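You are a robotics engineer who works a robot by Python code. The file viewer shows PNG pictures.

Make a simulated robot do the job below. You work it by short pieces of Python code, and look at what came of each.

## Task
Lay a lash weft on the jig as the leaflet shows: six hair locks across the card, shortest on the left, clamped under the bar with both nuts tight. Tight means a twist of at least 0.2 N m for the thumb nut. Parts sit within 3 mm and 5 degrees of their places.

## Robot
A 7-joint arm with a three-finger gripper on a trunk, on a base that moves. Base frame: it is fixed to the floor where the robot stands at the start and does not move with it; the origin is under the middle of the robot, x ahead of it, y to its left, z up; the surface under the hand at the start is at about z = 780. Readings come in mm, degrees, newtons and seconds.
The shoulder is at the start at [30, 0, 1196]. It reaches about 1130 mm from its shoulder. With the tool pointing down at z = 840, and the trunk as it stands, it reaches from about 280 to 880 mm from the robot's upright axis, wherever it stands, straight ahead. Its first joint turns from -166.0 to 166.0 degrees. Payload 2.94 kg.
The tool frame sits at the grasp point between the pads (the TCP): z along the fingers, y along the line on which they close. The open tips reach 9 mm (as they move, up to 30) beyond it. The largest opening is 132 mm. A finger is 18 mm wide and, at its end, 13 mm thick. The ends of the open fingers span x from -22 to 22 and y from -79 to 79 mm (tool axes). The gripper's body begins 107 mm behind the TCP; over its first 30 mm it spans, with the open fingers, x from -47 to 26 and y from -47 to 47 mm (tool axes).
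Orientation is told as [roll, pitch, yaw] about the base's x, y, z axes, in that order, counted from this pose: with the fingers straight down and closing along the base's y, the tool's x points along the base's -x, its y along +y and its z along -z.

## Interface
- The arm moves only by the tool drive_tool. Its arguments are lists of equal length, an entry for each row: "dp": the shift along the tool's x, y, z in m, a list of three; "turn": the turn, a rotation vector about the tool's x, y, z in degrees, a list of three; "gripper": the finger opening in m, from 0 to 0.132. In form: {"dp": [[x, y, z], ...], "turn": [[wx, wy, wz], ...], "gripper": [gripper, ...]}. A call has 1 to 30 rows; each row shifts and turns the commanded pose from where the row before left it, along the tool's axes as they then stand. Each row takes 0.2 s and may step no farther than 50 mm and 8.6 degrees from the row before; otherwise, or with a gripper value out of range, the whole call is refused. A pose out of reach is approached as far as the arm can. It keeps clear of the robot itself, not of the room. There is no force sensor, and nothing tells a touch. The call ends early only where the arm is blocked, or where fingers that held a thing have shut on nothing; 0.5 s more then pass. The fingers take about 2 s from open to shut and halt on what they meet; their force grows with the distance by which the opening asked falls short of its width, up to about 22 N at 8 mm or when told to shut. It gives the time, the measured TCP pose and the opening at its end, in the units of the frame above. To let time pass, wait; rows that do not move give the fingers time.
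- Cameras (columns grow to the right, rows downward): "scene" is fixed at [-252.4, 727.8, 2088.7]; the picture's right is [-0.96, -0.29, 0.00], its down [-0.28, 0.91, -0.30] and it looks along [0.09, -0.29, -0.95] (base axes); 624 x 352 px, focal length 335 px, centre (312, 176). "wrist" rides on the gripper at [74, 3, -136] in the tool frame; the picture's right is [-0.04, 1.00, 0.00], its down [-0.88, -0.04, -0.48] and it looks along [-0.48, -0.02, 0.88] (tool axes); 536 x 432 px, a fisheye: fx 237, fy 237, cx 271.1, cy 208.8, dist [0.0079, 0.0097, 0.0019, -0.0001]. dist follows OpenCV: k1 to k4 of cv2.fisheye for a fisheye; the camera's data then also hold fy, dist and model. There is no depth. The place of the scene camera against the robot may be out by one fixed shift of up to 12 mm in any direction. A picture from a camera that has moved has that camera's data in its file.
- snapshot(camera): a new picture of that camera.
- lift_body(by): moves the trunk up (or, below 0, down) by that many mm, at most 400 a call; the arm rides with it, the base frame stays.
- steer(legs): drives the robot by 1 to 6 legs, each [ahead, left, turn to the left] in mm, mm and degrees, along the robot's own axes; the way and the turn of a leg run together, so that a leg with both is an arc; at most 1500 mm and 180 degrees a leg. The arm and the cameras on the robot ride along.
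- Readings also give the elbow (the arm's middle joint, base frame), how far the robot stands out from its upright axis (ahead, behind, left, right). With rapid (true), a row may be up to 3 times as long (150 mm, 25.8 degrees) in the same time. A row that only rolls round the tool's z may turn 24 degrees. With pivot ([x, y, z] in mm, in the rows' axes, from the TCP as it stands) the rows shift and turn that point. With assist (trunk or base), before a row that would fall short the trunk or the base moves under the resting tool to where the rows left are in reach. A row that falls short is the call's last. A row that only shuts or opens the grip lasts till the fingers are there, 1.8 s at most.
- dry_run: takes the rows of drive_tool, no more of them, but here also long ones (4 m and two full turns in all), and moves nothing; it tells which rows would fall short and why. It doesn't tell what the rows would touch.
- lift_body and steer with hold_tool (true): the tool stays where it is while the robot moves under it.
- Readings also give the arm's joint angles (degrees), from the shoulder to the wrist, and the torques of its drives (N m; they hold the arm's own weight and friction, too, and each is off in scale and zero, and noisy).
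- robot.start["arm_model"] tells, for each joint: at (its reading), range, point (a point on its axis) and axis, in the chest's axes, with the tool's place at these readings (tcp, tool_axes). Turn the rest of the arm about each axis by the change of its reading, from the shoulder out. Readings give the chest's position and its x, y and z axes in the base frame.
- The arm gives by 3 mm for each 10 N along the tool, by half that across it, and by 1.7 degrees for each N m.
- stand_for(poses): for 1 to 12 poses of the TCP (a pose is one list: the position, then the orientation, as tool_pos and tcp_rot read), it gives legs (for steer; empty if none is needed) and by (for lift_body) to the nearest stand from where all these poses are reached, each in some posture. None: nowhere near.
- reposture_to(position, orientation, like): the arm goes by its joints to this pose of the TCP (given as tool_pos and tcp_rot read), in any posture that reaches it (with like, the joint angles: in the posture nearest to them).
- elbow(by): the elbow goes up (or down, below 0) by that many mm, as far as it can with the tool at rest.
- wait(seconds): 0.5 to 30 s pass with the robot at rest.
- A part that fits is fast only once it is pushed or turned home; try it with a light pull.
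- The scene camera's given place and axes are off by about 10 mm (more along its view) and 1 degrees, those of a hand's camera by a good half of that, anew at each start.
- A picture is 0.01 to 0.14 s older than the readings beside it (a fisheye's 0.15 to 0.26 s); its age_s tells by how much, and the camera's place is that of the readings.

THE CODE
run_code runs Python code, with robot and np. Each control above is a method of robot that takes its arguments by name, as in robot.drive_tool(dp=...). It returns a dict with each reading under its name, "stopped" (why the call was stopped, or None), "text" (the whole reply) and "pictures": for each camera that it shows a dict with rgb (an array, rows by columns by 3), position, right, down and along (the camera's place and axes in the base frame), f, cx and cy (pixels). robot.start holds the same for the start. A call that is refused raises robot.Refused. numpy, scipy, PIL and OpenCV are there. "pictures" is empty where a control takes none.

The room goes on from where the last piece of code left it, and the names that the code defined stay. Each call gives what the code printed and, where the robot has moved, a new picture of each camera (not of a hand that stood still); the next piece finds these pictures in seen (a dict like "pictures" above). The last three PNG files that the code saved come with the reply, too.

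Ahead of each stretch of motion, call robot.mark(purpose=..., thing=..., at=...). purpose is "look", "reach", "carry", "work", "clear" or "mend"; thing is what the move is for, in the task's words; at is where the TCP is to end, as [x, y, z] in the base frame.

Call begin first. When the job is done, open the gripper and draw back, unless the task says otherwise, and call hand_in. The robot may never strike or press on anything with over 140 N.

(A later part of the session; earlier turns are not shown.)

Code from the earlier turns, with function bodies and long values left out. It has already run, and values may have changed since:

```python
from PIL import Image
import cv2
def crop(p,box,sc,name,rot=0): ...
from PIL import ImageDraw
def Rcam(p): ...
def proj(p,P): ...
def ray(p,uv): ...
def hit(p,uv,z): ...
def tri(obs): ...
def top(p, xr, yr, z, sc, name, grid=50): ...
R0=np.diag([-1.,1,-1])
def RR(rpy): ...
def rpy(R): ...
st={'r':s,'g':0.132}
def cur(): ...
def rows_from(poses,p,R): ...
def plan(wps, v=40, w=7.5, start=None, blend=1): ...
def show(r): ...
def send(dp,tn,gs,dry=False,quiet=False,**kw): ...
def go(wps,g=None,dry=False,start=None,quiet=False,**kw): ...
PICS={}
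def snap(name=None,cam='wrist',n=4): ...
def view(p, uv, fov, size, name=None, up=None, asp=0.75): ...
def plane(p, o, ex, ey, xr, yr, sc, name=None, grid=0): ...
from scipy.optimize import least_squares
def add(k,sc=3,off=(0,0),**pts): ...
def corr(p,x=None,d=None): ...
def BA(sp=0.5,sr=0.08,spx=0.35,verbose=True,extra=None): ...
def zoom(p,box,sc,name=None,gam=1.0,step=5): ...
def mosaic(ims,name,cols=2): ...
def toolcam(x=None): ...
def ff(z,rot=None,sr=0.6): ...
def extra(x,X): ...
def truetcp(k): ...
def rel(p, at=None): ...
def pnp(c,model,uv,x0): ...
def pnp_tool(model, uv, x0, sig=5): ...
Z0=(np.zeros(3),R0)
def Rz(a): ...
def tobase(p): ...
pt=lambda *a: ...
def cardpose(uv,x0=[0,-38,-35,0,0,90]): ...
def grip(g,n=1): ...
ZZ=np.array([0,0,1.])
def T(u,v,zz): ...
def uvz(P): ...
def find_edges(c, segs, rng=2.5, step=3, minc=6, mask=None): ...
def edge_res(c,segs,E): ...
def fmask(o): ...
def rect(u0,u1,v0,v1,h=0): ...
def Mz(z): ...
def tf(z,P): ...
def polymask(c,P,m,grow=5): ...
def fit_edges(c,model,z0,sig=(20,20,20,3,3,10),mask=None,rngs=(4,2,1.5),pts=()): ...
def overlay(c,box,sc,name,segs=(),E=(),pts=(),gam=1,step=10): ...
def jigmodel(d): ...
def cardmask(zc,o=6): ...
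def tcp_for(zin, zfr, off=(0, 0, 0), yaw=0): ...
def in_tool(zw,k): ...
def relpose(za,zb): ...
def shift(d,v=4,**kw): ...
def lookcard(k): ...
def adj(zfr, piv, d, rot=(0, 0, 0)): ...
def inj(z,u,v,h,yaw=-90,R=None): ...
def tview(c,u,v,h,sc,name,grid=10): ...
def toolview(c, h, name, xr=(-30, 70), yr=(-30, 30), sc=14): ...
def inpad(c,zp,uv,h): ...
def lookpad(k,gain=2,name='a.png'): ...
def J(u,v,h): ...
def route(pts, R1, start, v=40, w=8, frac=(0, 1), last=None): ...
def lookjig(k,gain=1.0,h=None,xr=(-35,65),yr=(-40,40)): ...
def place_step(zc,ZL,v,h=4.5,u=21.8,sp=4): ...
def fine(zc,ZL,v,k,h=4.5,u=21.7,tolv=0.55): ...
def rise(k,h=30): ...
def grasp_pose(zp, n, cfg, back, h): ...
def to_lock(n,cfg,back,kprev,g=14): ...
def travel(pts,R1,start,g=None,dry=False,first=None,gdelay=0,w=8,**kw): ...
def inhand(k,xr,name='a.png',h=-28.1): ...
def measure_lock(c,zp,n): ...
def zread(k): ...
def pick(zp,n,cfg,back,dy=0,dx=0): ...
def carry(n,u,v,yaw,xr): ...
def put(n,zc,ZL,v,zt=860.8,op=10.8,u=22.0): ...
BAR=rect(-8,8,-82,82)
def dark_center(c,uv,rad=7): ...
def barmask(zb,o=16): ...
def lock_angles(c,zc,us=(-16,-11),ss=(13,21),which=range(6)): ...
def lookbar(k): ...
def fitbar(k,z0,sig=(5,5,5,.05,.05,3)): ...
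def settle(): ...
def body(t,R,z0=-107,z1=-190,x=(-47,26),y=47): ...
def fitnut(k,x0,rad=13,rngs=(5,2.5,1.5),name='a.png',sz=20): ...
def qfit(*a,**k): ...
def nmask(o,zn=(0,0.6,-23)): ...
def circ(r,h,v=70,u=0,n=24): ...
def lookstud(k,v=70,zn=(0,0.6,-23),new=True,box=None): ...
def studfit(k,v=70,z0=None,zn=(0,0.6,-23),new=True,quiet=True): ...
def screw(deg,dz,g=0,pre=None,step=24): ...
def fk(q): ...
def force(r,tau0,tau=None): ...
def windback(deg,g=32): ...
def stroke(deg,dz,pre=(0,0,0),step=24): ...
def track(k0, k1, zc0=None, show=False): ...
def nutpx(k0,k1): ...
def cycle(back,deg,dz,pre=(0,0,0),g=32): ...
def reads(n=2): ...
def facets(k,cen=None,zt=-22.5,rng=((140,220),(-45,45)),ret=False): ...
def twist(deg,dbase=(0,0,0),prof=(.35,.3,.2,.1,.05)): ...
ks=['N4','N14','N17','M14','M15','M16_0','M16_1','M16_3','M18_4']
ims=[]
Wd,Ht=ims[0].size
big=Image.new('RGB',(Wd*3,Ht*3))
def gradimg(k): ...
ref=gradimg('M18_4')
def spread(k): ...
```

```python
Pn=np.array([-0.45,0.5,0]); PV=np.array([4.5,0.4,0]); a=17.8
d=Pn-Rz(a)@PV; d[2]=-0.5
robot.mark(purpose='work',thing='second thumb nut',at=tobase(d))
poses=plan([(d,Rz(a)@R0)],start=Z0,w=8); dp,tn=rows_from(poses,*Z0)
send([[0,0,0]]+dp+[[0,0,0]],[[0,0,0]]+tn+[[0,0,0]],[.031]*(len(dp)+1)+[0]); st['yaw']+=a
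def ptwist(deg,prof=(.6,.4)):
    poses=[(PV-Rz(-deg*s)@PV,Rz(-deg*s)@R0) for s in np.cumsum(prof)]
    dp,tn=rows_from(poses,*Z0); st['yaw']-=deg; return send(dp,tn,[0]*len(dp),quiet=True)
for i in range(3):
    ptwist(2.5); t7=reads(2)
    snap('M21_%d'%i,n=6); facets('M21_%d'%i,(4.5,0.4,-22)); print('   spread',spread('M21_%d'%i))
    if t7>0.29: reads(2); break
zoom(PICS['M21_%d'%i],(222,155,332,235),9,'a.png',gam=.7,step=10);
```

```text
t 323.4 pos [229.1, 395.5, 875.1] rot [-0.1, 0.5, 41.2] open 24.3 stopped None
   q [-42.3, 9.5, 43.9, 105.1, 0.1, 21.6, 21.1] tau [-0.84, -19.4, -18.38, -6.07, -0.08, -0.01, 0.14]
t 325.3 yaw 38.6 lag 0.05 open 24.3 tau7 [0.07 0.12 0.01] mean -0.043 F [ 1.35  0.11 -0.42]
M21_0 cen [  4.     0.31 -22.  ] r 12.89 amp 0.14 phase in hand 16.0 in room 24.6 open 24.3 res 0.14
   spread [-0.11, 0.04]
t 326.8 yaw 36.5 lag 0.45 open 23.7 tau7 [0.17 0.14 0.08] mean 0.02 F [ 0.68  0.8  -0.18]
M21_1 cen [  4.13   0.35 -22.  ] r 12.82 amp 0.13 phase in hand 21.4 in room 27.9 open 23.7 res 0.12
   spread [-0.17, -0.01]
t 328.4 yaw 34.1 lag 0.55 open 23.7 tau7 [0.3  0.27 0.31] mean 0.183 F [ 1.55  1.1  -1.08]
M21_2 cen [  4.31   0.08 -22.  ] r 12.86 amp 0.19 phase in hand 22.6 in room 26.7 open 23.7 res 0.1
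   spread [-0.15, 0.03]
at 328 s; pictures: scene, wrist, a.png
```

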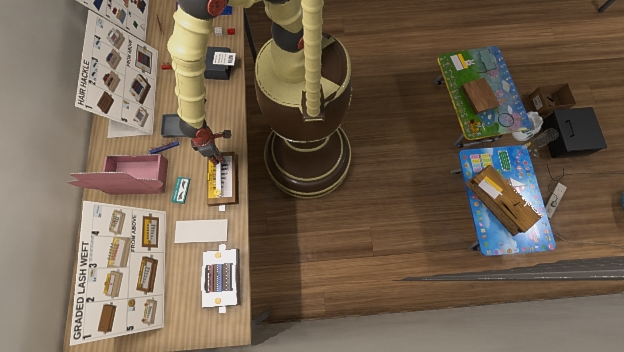

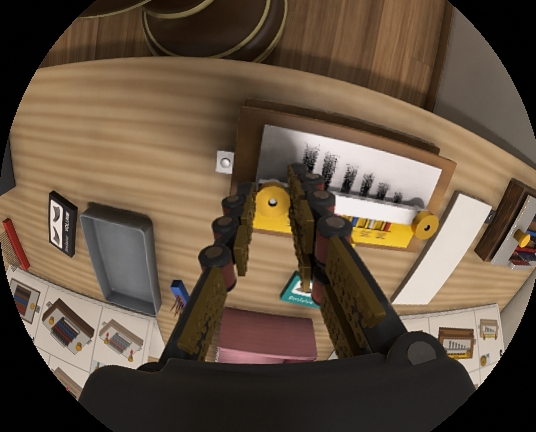

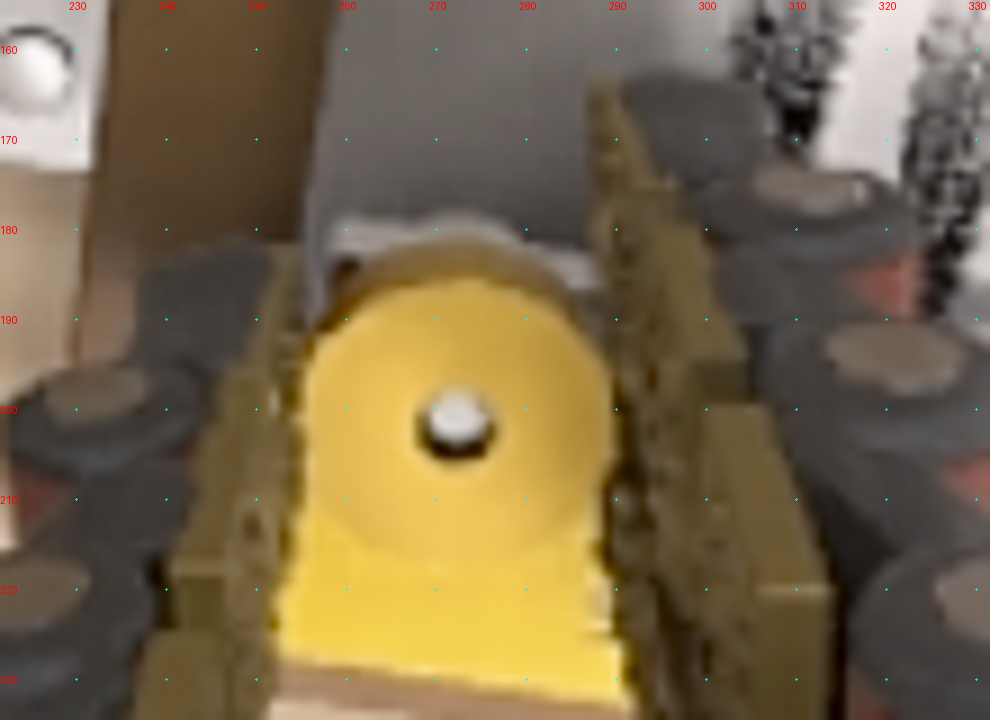

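```python
robot.mark(purpose='work',thing='second thumb nut',at=tobase((0,0,0)))
for i in range(4):
    ptwist(2.0); t7=reads(2)
    snap('M22_%d'%i,n=6); facets('M22_%d'%i,(4.5,0.4,-22)); print('   spread',spread('M22_%d'%i))
    if t7>0.30: reads(2); break
```

```text
t 330.0 yaw 32.0 lag 0.45 open 24.1 tau7 [0.47 0.35 0.23] mean 0.24 F [ 1.69  0.74 -0.09]
M22_0 cen [  4.     0.24 -22.  ] r 12.81 amp 0.14 phase in hand 25.0 in room 27.0 open 24.1 res 0.11
   spread [-0.18, 0.06]
t 331.6 yaw 30.1 lag 0.55 open 24.1 tau7 [0.35 0.27 0.28] mean 0.19 F [ 1.33  0.34 -0.08]
M22_1 cen [  3.86   0.12 -22.  ] r 12.77 amp 0.12 phase in hand 26.4 in room 26.5 open 24.1 res 0.12
   spread [-0.58, 0.36]
t 333.2 yaw 28.0 lag 0.45 open 24.7 tau7 [0.3  0.34 0.38] mean 0.23 F [ 3.63  0.78 -0.69]
M22_2 cen [  4.12   0.1  -22.  ] r 12.76 amp 0.14 phase in hand 27.2 in room 25.2 open 24.7 res 0.09
   spread [-0.75, 0.47]
t 334.8 yaw 26.0 lag 0.45 open 24.7 tau7 [0.39 0.34 0.22] mean 0.207 F [ 0.81  0.53 -0.58]
M22_3 cen [  4.49  -0.01 -22.  ] r 12.8 amp 0.13 phase in hand 0.2 in room 26.2 open 24.7 res 0.13
   spread [-0.87, 0.57]
at 335 s; pictures: scene, wrist
```

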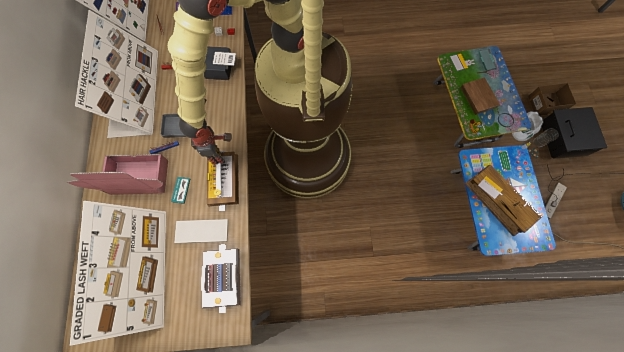

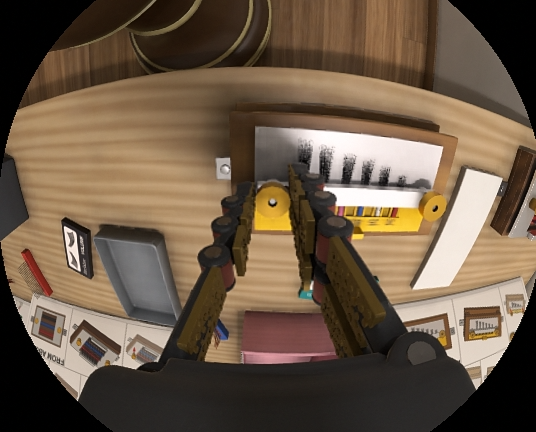

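```python
robot.mark(purpose='work',thing='second thumb nut',at=tobase(PV-Rz(-86)@PV))
PV=np.array([4.4,0.1,0])
poses=[(PV-Rz(-s)@PV,Rz(-s)@R0) for s in(20,42,64,86)]
dp,tn=rows_from(poses,*Z0); st['yaw']-=86; send(dp,tn,[0]*4,rapid=True); reads(3)
snap('M23',n=8); facets('M23',(4.5,0.4,-22)); print('   spread',spread('M23'))
zoom(PICS['M23'],(222,155,332,235),9,'a.png',gam=.7,step=10);
```

```text
t 336.0 pos [230.9, 402.6, 874.8] rot [0.0, -0.3, -60.1] open 23.8 stopped None
   q [-42.7, 10.0, 43.7, 104.4, -0.5, 21.8, 123.4] tau [-1.18, -19.43, -18.92, -6.86, 0.39, -0.19, 0.24]
t 337.5 yaw -60.1 lag 0.35 open 23.8 tau7 [0.24 0.21 0.2  0.39] mean 0.15 F [ 3.01 -2.71 -0.24]
M23 cen [  4.37   0.16 -22.  ] r 12.68 amp 0.16 phase in hand 19.1 in room 19.0 open 23.8 res 0.12
   spread [-0.18, 0.49]
at 337 s; pictures: scene, wrist, a.png
```

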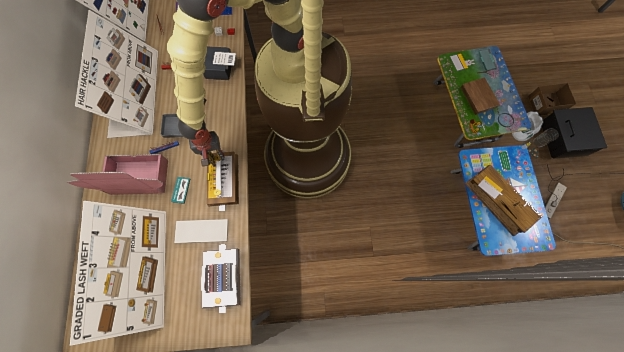

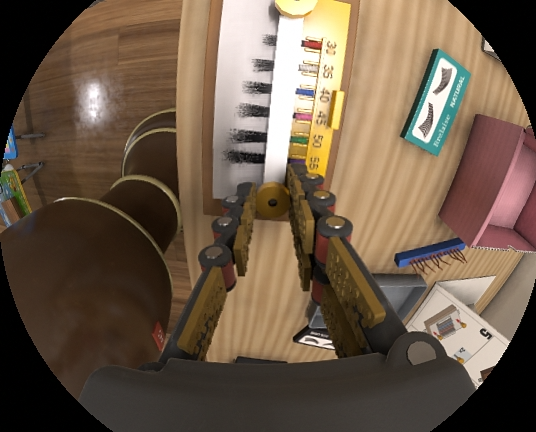

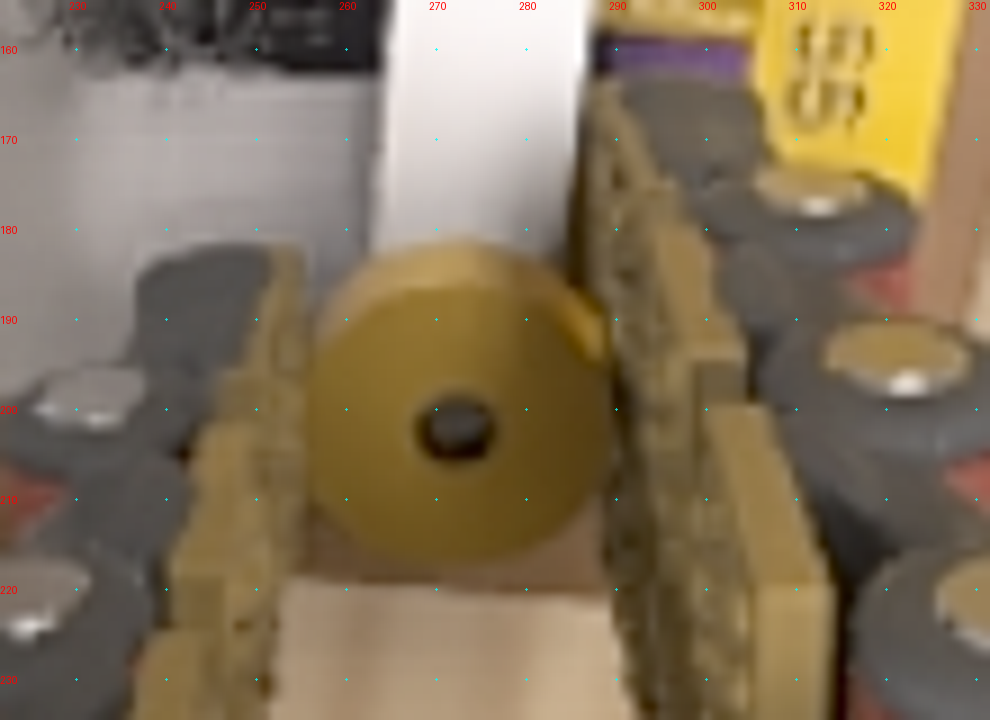

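```python
robot.mark(purpose='work',thing='second thumb nut',at=tobase(PV-Rz(-46)@PV))
poses=[(PV-Rz(-s)@PV,Rz(-s)@R0) for s in(25,46)]
dp,tn=rows_from(poses,*Z0); st['yaw']-=46; send(dp,tn,[0]*2,rapid=True); reads(2)
c,zc,E=studfit('M24',-70,zn=(4.4,0.1,-22)); facets('M24',(4.5,0.4,-22)); print('   spread',spread('M24')); facets('M24',tf(zc,(0,70,27.5)),rng=((0,360),))
zoom(PICS['M24'],(222,155,332,235),9,'a.png',gam=.7,step=10);
```

```text
t 338.3 pos [234.1, 402.9, 875.6] rot [0.1, -0.2, -105.9] open 24.6 stopped None
   q [-42.3, 10.2, 43.6, 104.0, -0.3, 22.1, 168.6] tau [-0.65, -19.72, -19.2, -7.06, 0.17, -0.34, 0.33]
t 339.3 yaw -105.9 lag 0.55 open 24.6 tau7 [0.33 0.29 0.27] mean 0.187 F [ 1.04 -2.15 -0.66]
M24 stud [  4.23   0.87 -22.41] yaw 127.6 prior [  4.69  -0.12 -23.22] [44 53  0 22] med [0.   0.1  0.01] mad 0.1
M24 cen [  4.37   0.04 -22.  ] r 12.59 amp 0.16 phase in hand 12.3 in room 26.4 open 24.6 res 0.11
   spread [-0.31, 0.61]
M24 cen [-106.57  -85.13  -20.17] r 12.75 amp 0.16 phase in hand 3.0 in room 17.1 open 24.6 res 0.08
at 339 s; pictures: scene, wrist, a.png
```

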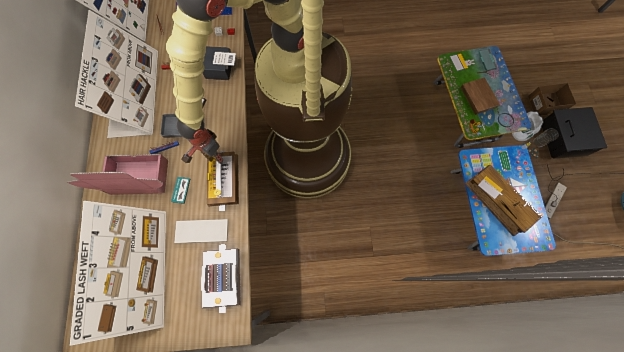

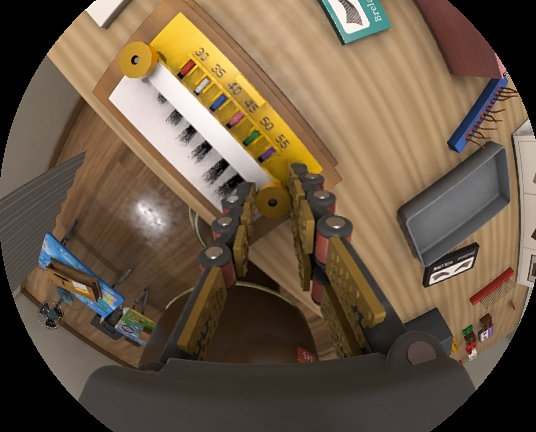

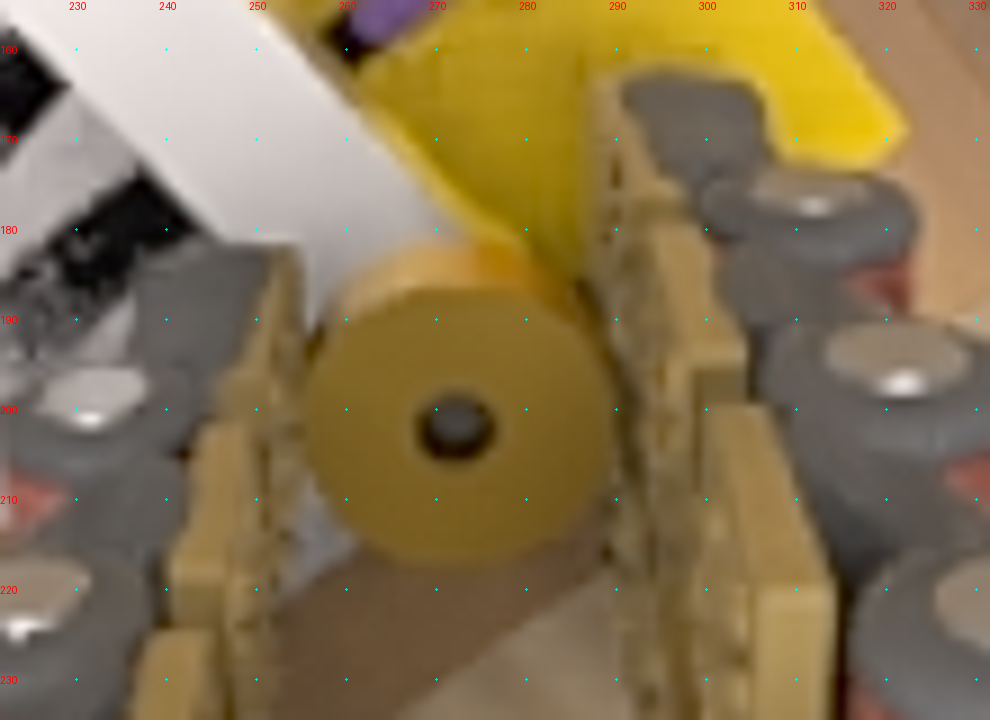

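```python
start=truetcp('M24'); up=start[0]+ZZ*40; end=J(-5,-105,165)
robot.mark(purpose='clear',thing='second thumb nut',at=end.round(1).tolist())
poses=plan([(up,start[1],20),(end,start[1],35)],start=start,blend=2); dp,tn=rows_from(poses,*start)
send([[0,0,0]]+dp,[[0,0,0]]+tn,[.034]+[.034]*2+[.07]*(len(dp)-2)); settle()
W=snap('F1',n=10); crop(W,(0,0,536,432),2,'c.png')
S=snap('S_F1','scene',n=8); crop(S,(60,0,300,352),3,'b.png')
print([k for k,p in PICS.items() if p.get('model')!='fisheye'])
```

```text
t 341.9 pos [241.5, 364.0, 988.1] rot [0.0, -0.2, -106.6] open 69.5 stopped None
   q [-38.9, -3.4, 37.5, 112.3, -0.1, 33.6, 165.7] tau [-0.43, -14.1, -18.02, -8.3, -0.34, 0.06, 0.17]
t 342.4 pos [241.9, 363.5, 988.2] rot [-0.1, -0.4, -106.5] open 69.5 stopped None
   q [-38.9, -3.4, 37.5, 112.4, -0.2, 33.7, 165.7] tau [0.46, -14.7, -18.09, -8.21, -0.19, 0.04, 0.1]
['S0', 'S1', 'S5', 'S15', 'S28', 'S30', 'S31', 'S_N3', 'S_N17', 'S_F1']
at 342 s; pictures: scene, wrist, c.png, b.png
```

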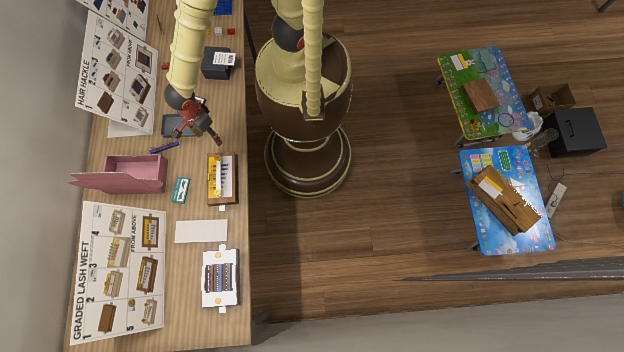

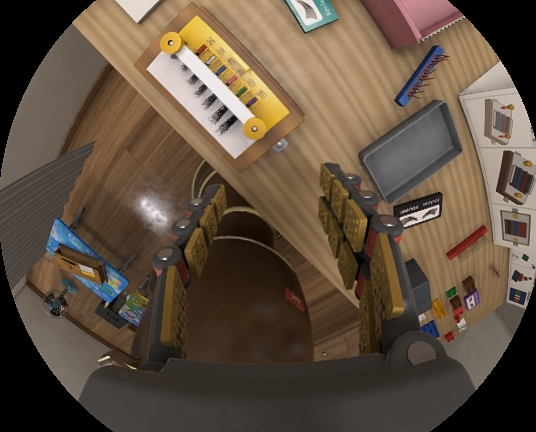

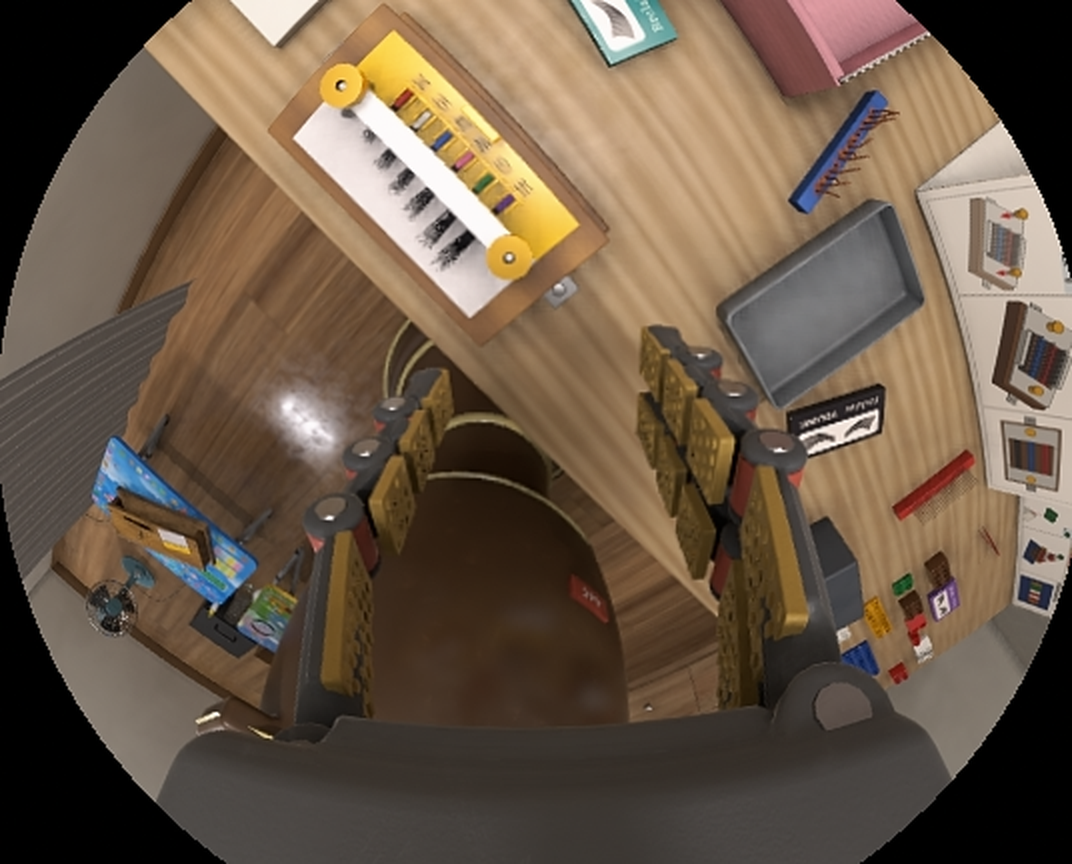

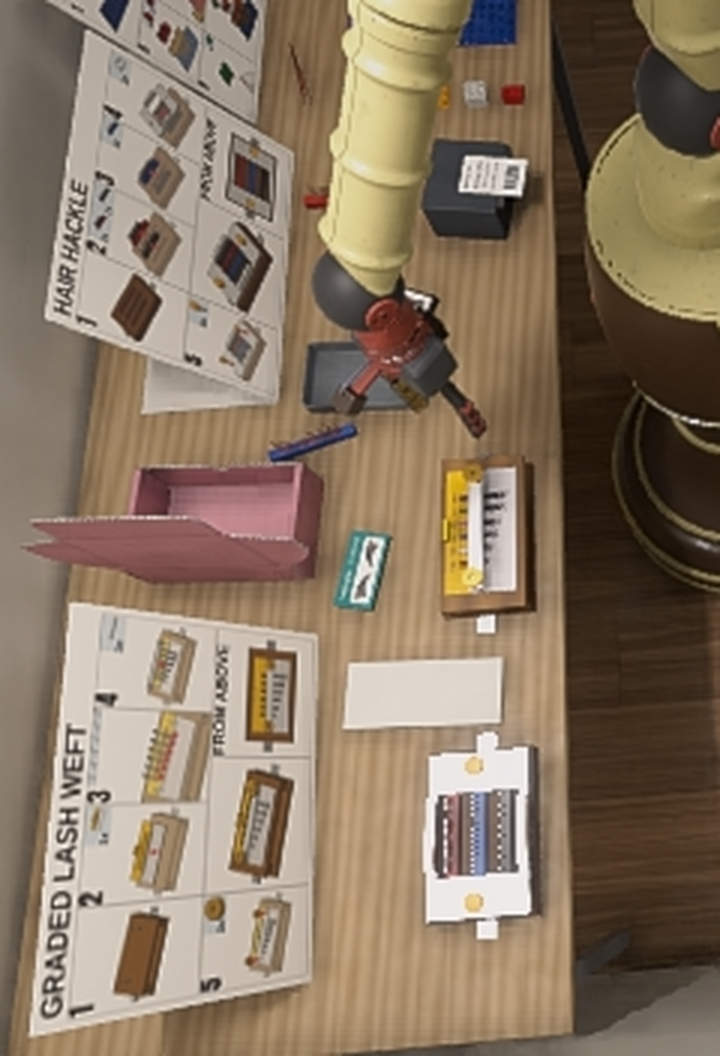

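```python
c,zc,E=studfit('F1',-70,new=False)
lock_angles(c,zc,us=(-19,-15),ss=(14,21))
c3,z3,_=studfit('M23',-70,new=False,zn=(4.4,0,-22)); print('M23'); lock_angles(c3,z3,us=(-16,-11),ss=(14,21))
# multi-view fit of bar and nut tops in the card frame
views=[]
for k in['F1','M24','M23','M22_3','M18_4','M16_2']:
    cc,zz,_=studfit(k,-70,new=False,zn=(4.4,0,-22)); views.append((k,cc,zz))
def mvfit(model,z0,sig,vs,msk):
    z=np.array(z0,float)
    for rg in(2.5,1.5,1.2):
        Es=[find_edges(cc,tf(zz,tf(z,model)),rg,mask=msk(k)) for k,cc,zz in vs]
        f=lambda x:np.concatenate([edge_res(cc,tf(zz,tf(x,model)),E_)/.3 for (k,cc,zz),E_ in zip(vs,Es) if len(E_)]+[(x-z0)/np.array(sig)])
        z=least_squares(f,z,loss='cauchy',f_scale=1.5).x
    return z,np.median(np.abs(f(z)))*.3
print('bar',mvfit(np.array(BAR,float),[-.5,.5,14,0,0,0],[3,3,5,.05,3,3],views,lambda k:nmask(PICS[k]['opening'],(3,0,-22)) if k!='F1' else fmask(69)))
for v in(70,-70): print('nut',v,mvfit(circ(12.8,0,0,n=36),[0,v,27.3,0,0,0],[2,2,4,.01,.01,.01],views,lambda k:fmask(PICS[k]['opening'])))
plane(c,tf(zc,(0,0,2.5)),-Mz(zc)[:,1],-Mz(zc)[:,0],(-100,100),(-50,60),6,'a.png',9)
a,b=[Image.fromarray(PICS[k]['rgb']).crop((60,0,270,352)).resize((630,1056),Image.LANCZOS) for k in('S0','S_F1')]
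big=Image.new('RGB',(1260,1056)); big.paste(a,(0,0)); big.paste(b,(630,0)); big.save('b.png')
plane(c3,tf(z3,(0,0,2.5)),-Mz(z3)[:,1],-Mz(z3)[:,0],(-63,63),(-45,45),10,'c.png',9);
```

```text
F1 stud [ -31.85  -17.46 -134.23] yaw 128.2 prior [ -29.95  -18.21 -136.69] [56 56 30 25] med [-0.09  0.05 -0.11  0.08] mad 0.09
45 sleeve 45.1 hair 43.3 angle 3.0
27 sleeve 27.0 hair 24.9 angle 3.4
9 sleeve 8.9 hair 8.2 angle 1.1
-9 sleeve -9.3 hair -9.1 angle -0.4
-27 sleeve -27.3 hair -28.6 angle 2.1
-45 sleeve -44.7 hair -45.3 angle 0.9
M23 stud [  4.71   0.14 -22.62] yaw 81.6 prior [  5.6   -1.06 -23.12] [52 34  1] med [-0.    0.01 -0.02] mad 0.09
M23
45 sleeve 45.1 hair 44.2 angle 1.7
27 sleeve 27.3 hair 25.3 angle 3.7
9 sleeve 9.1 hair 8.4 angle 1.3
-9 sleeve -9.4 hair -8.8 angle -1.0
-27 sleeve -27.2 hair -28.2 angle 2.0
-45 sleeve -44.5 hair -45.1 angle 1.1
F1 stud [ -31.85  -17.46 -134.23] yaw 128.2 prior [ -29.95  -18.21 -136.69] [56 56 30 25] med [-0.09  0.05 -0.11  0.08] mad 0.09
M24 stud [  4.23   0.87 -22.41] yaw 127.6 prior [  4.69  -0.12 -23.22] [44 53  0 22] med [0.   0.1  0.01] mad 0.1
M23 stud [  4.71   0.14 -22.62] yaw 81.6 prior [  5.6   -1.06 -23.12] [52 34  1] med [-0.    0.01 -0.02] mad 0.09
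M22_3 stud [  4.55  -0.82 -23.93] yaw -4.4 prior [  3.01  -0.25 -23.3 ] [56 29 13 25] med [ 0.01  0.08 -0.03 -0.07] mad 0.12
M18_4 stud [  1.03  -0.54 -24.72] yaw -19.0 prior [  0.11  -0.13 -24.41] [55 16 16 28] med [-0.01  0.11 -0.08  0.09] mad 0.09
M16_2 stud [ -0.71  -0.03 -25.04] yaw -41.7 prior [ -1.27   0.58 -24.37] [55 11 19 13] med [-0.02  0.57 -0.16  0.23] mad 0.12
bar (array([-0.5 ,  1.6 , 13.45, -0.02,  0.24,  0.3 ]), np.float64(0.18609454583267487))
nut 70 (array([-0.38, 70.22, 27.8 , -0.  ,  0.  ,  0.  ]), np.float64(0.1758831705083983))
nut -70 (array([ -0.11, -69.21,  27.67,   0.  ,  -0.  ,   0.  ]), np.float64(0.20010394028571382))
at 342 s; pictures: a.png, b.png, c.png
```

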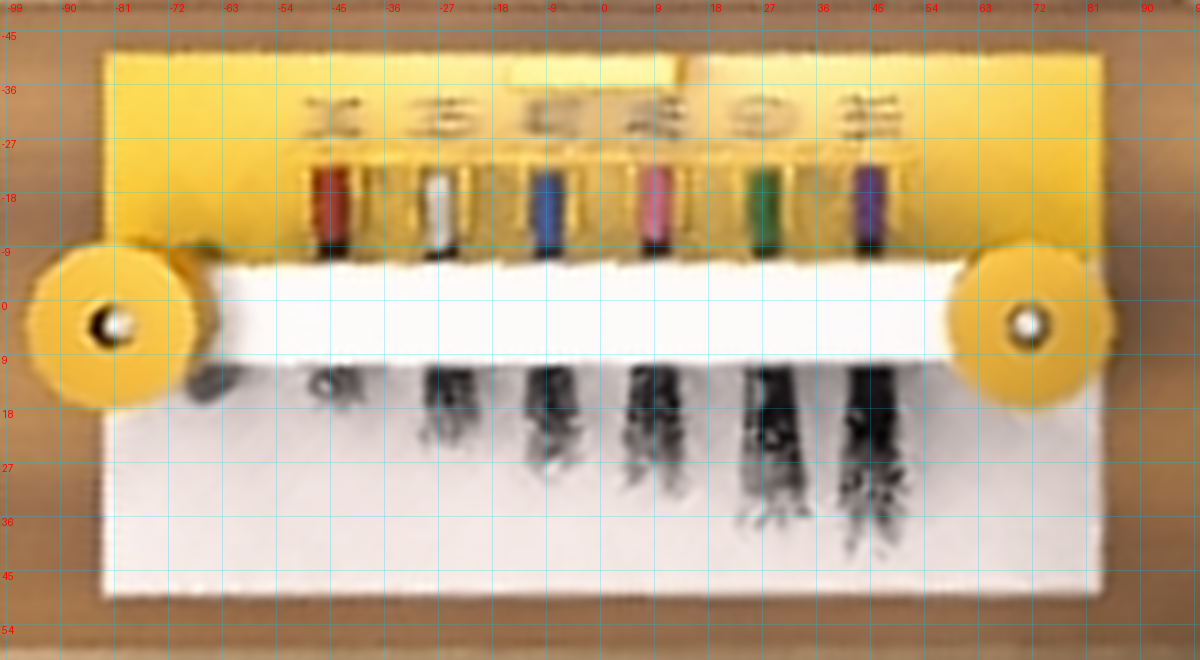

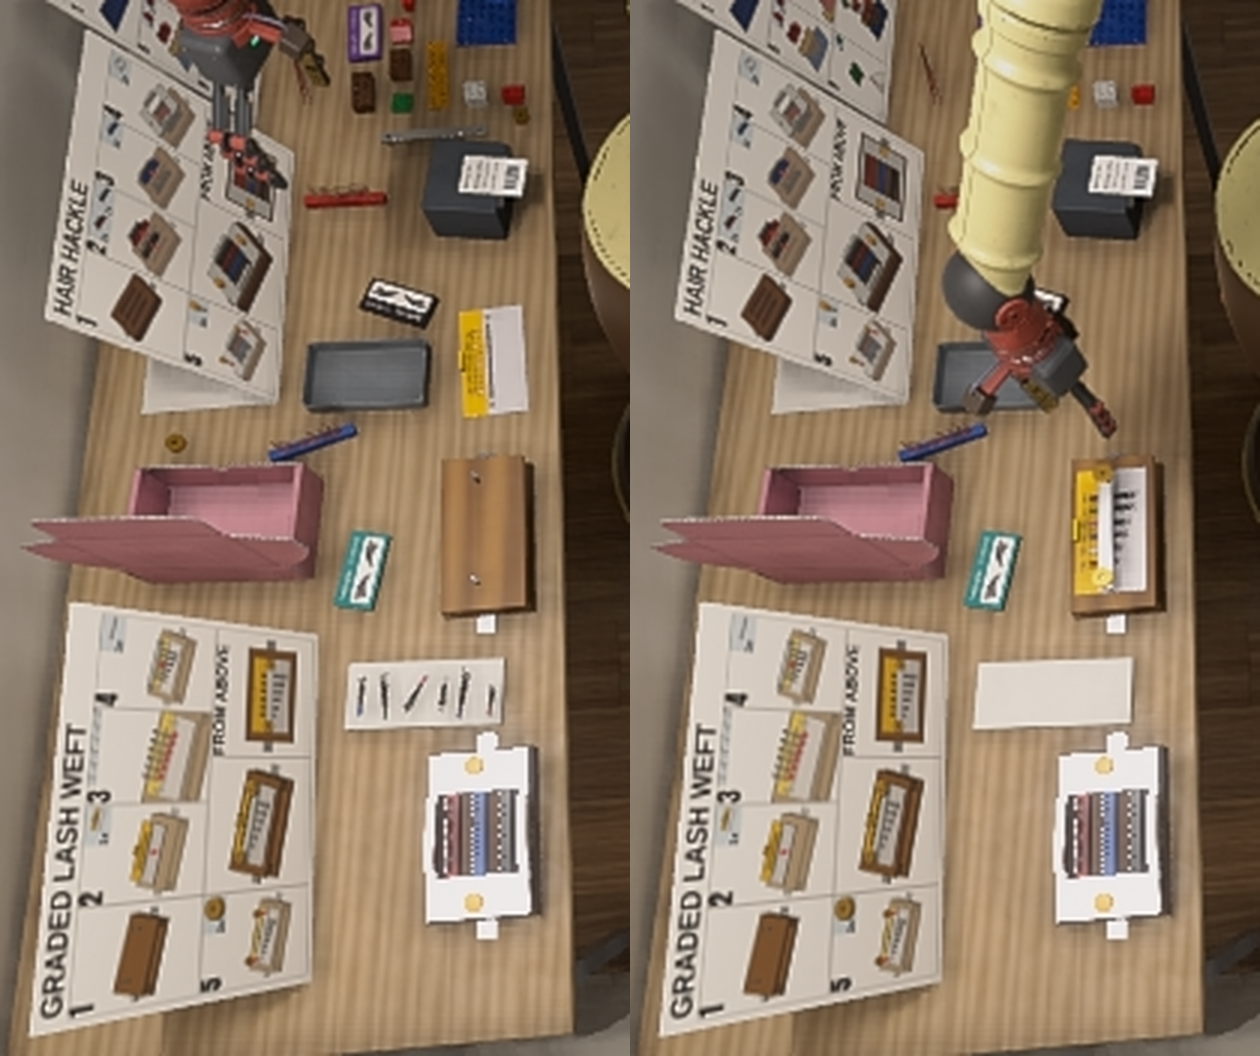

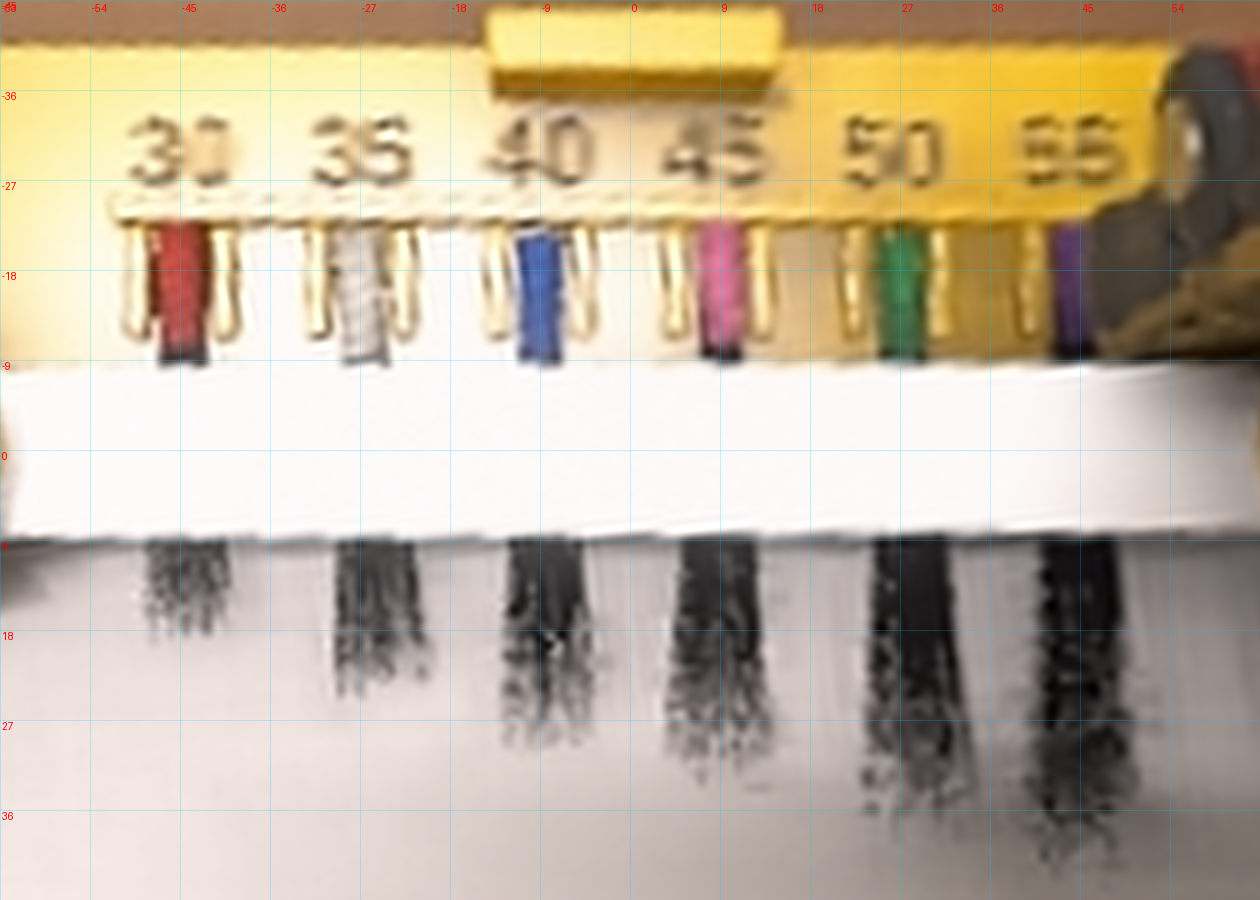

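Request:
hand_in()

```text
Handed in.
```

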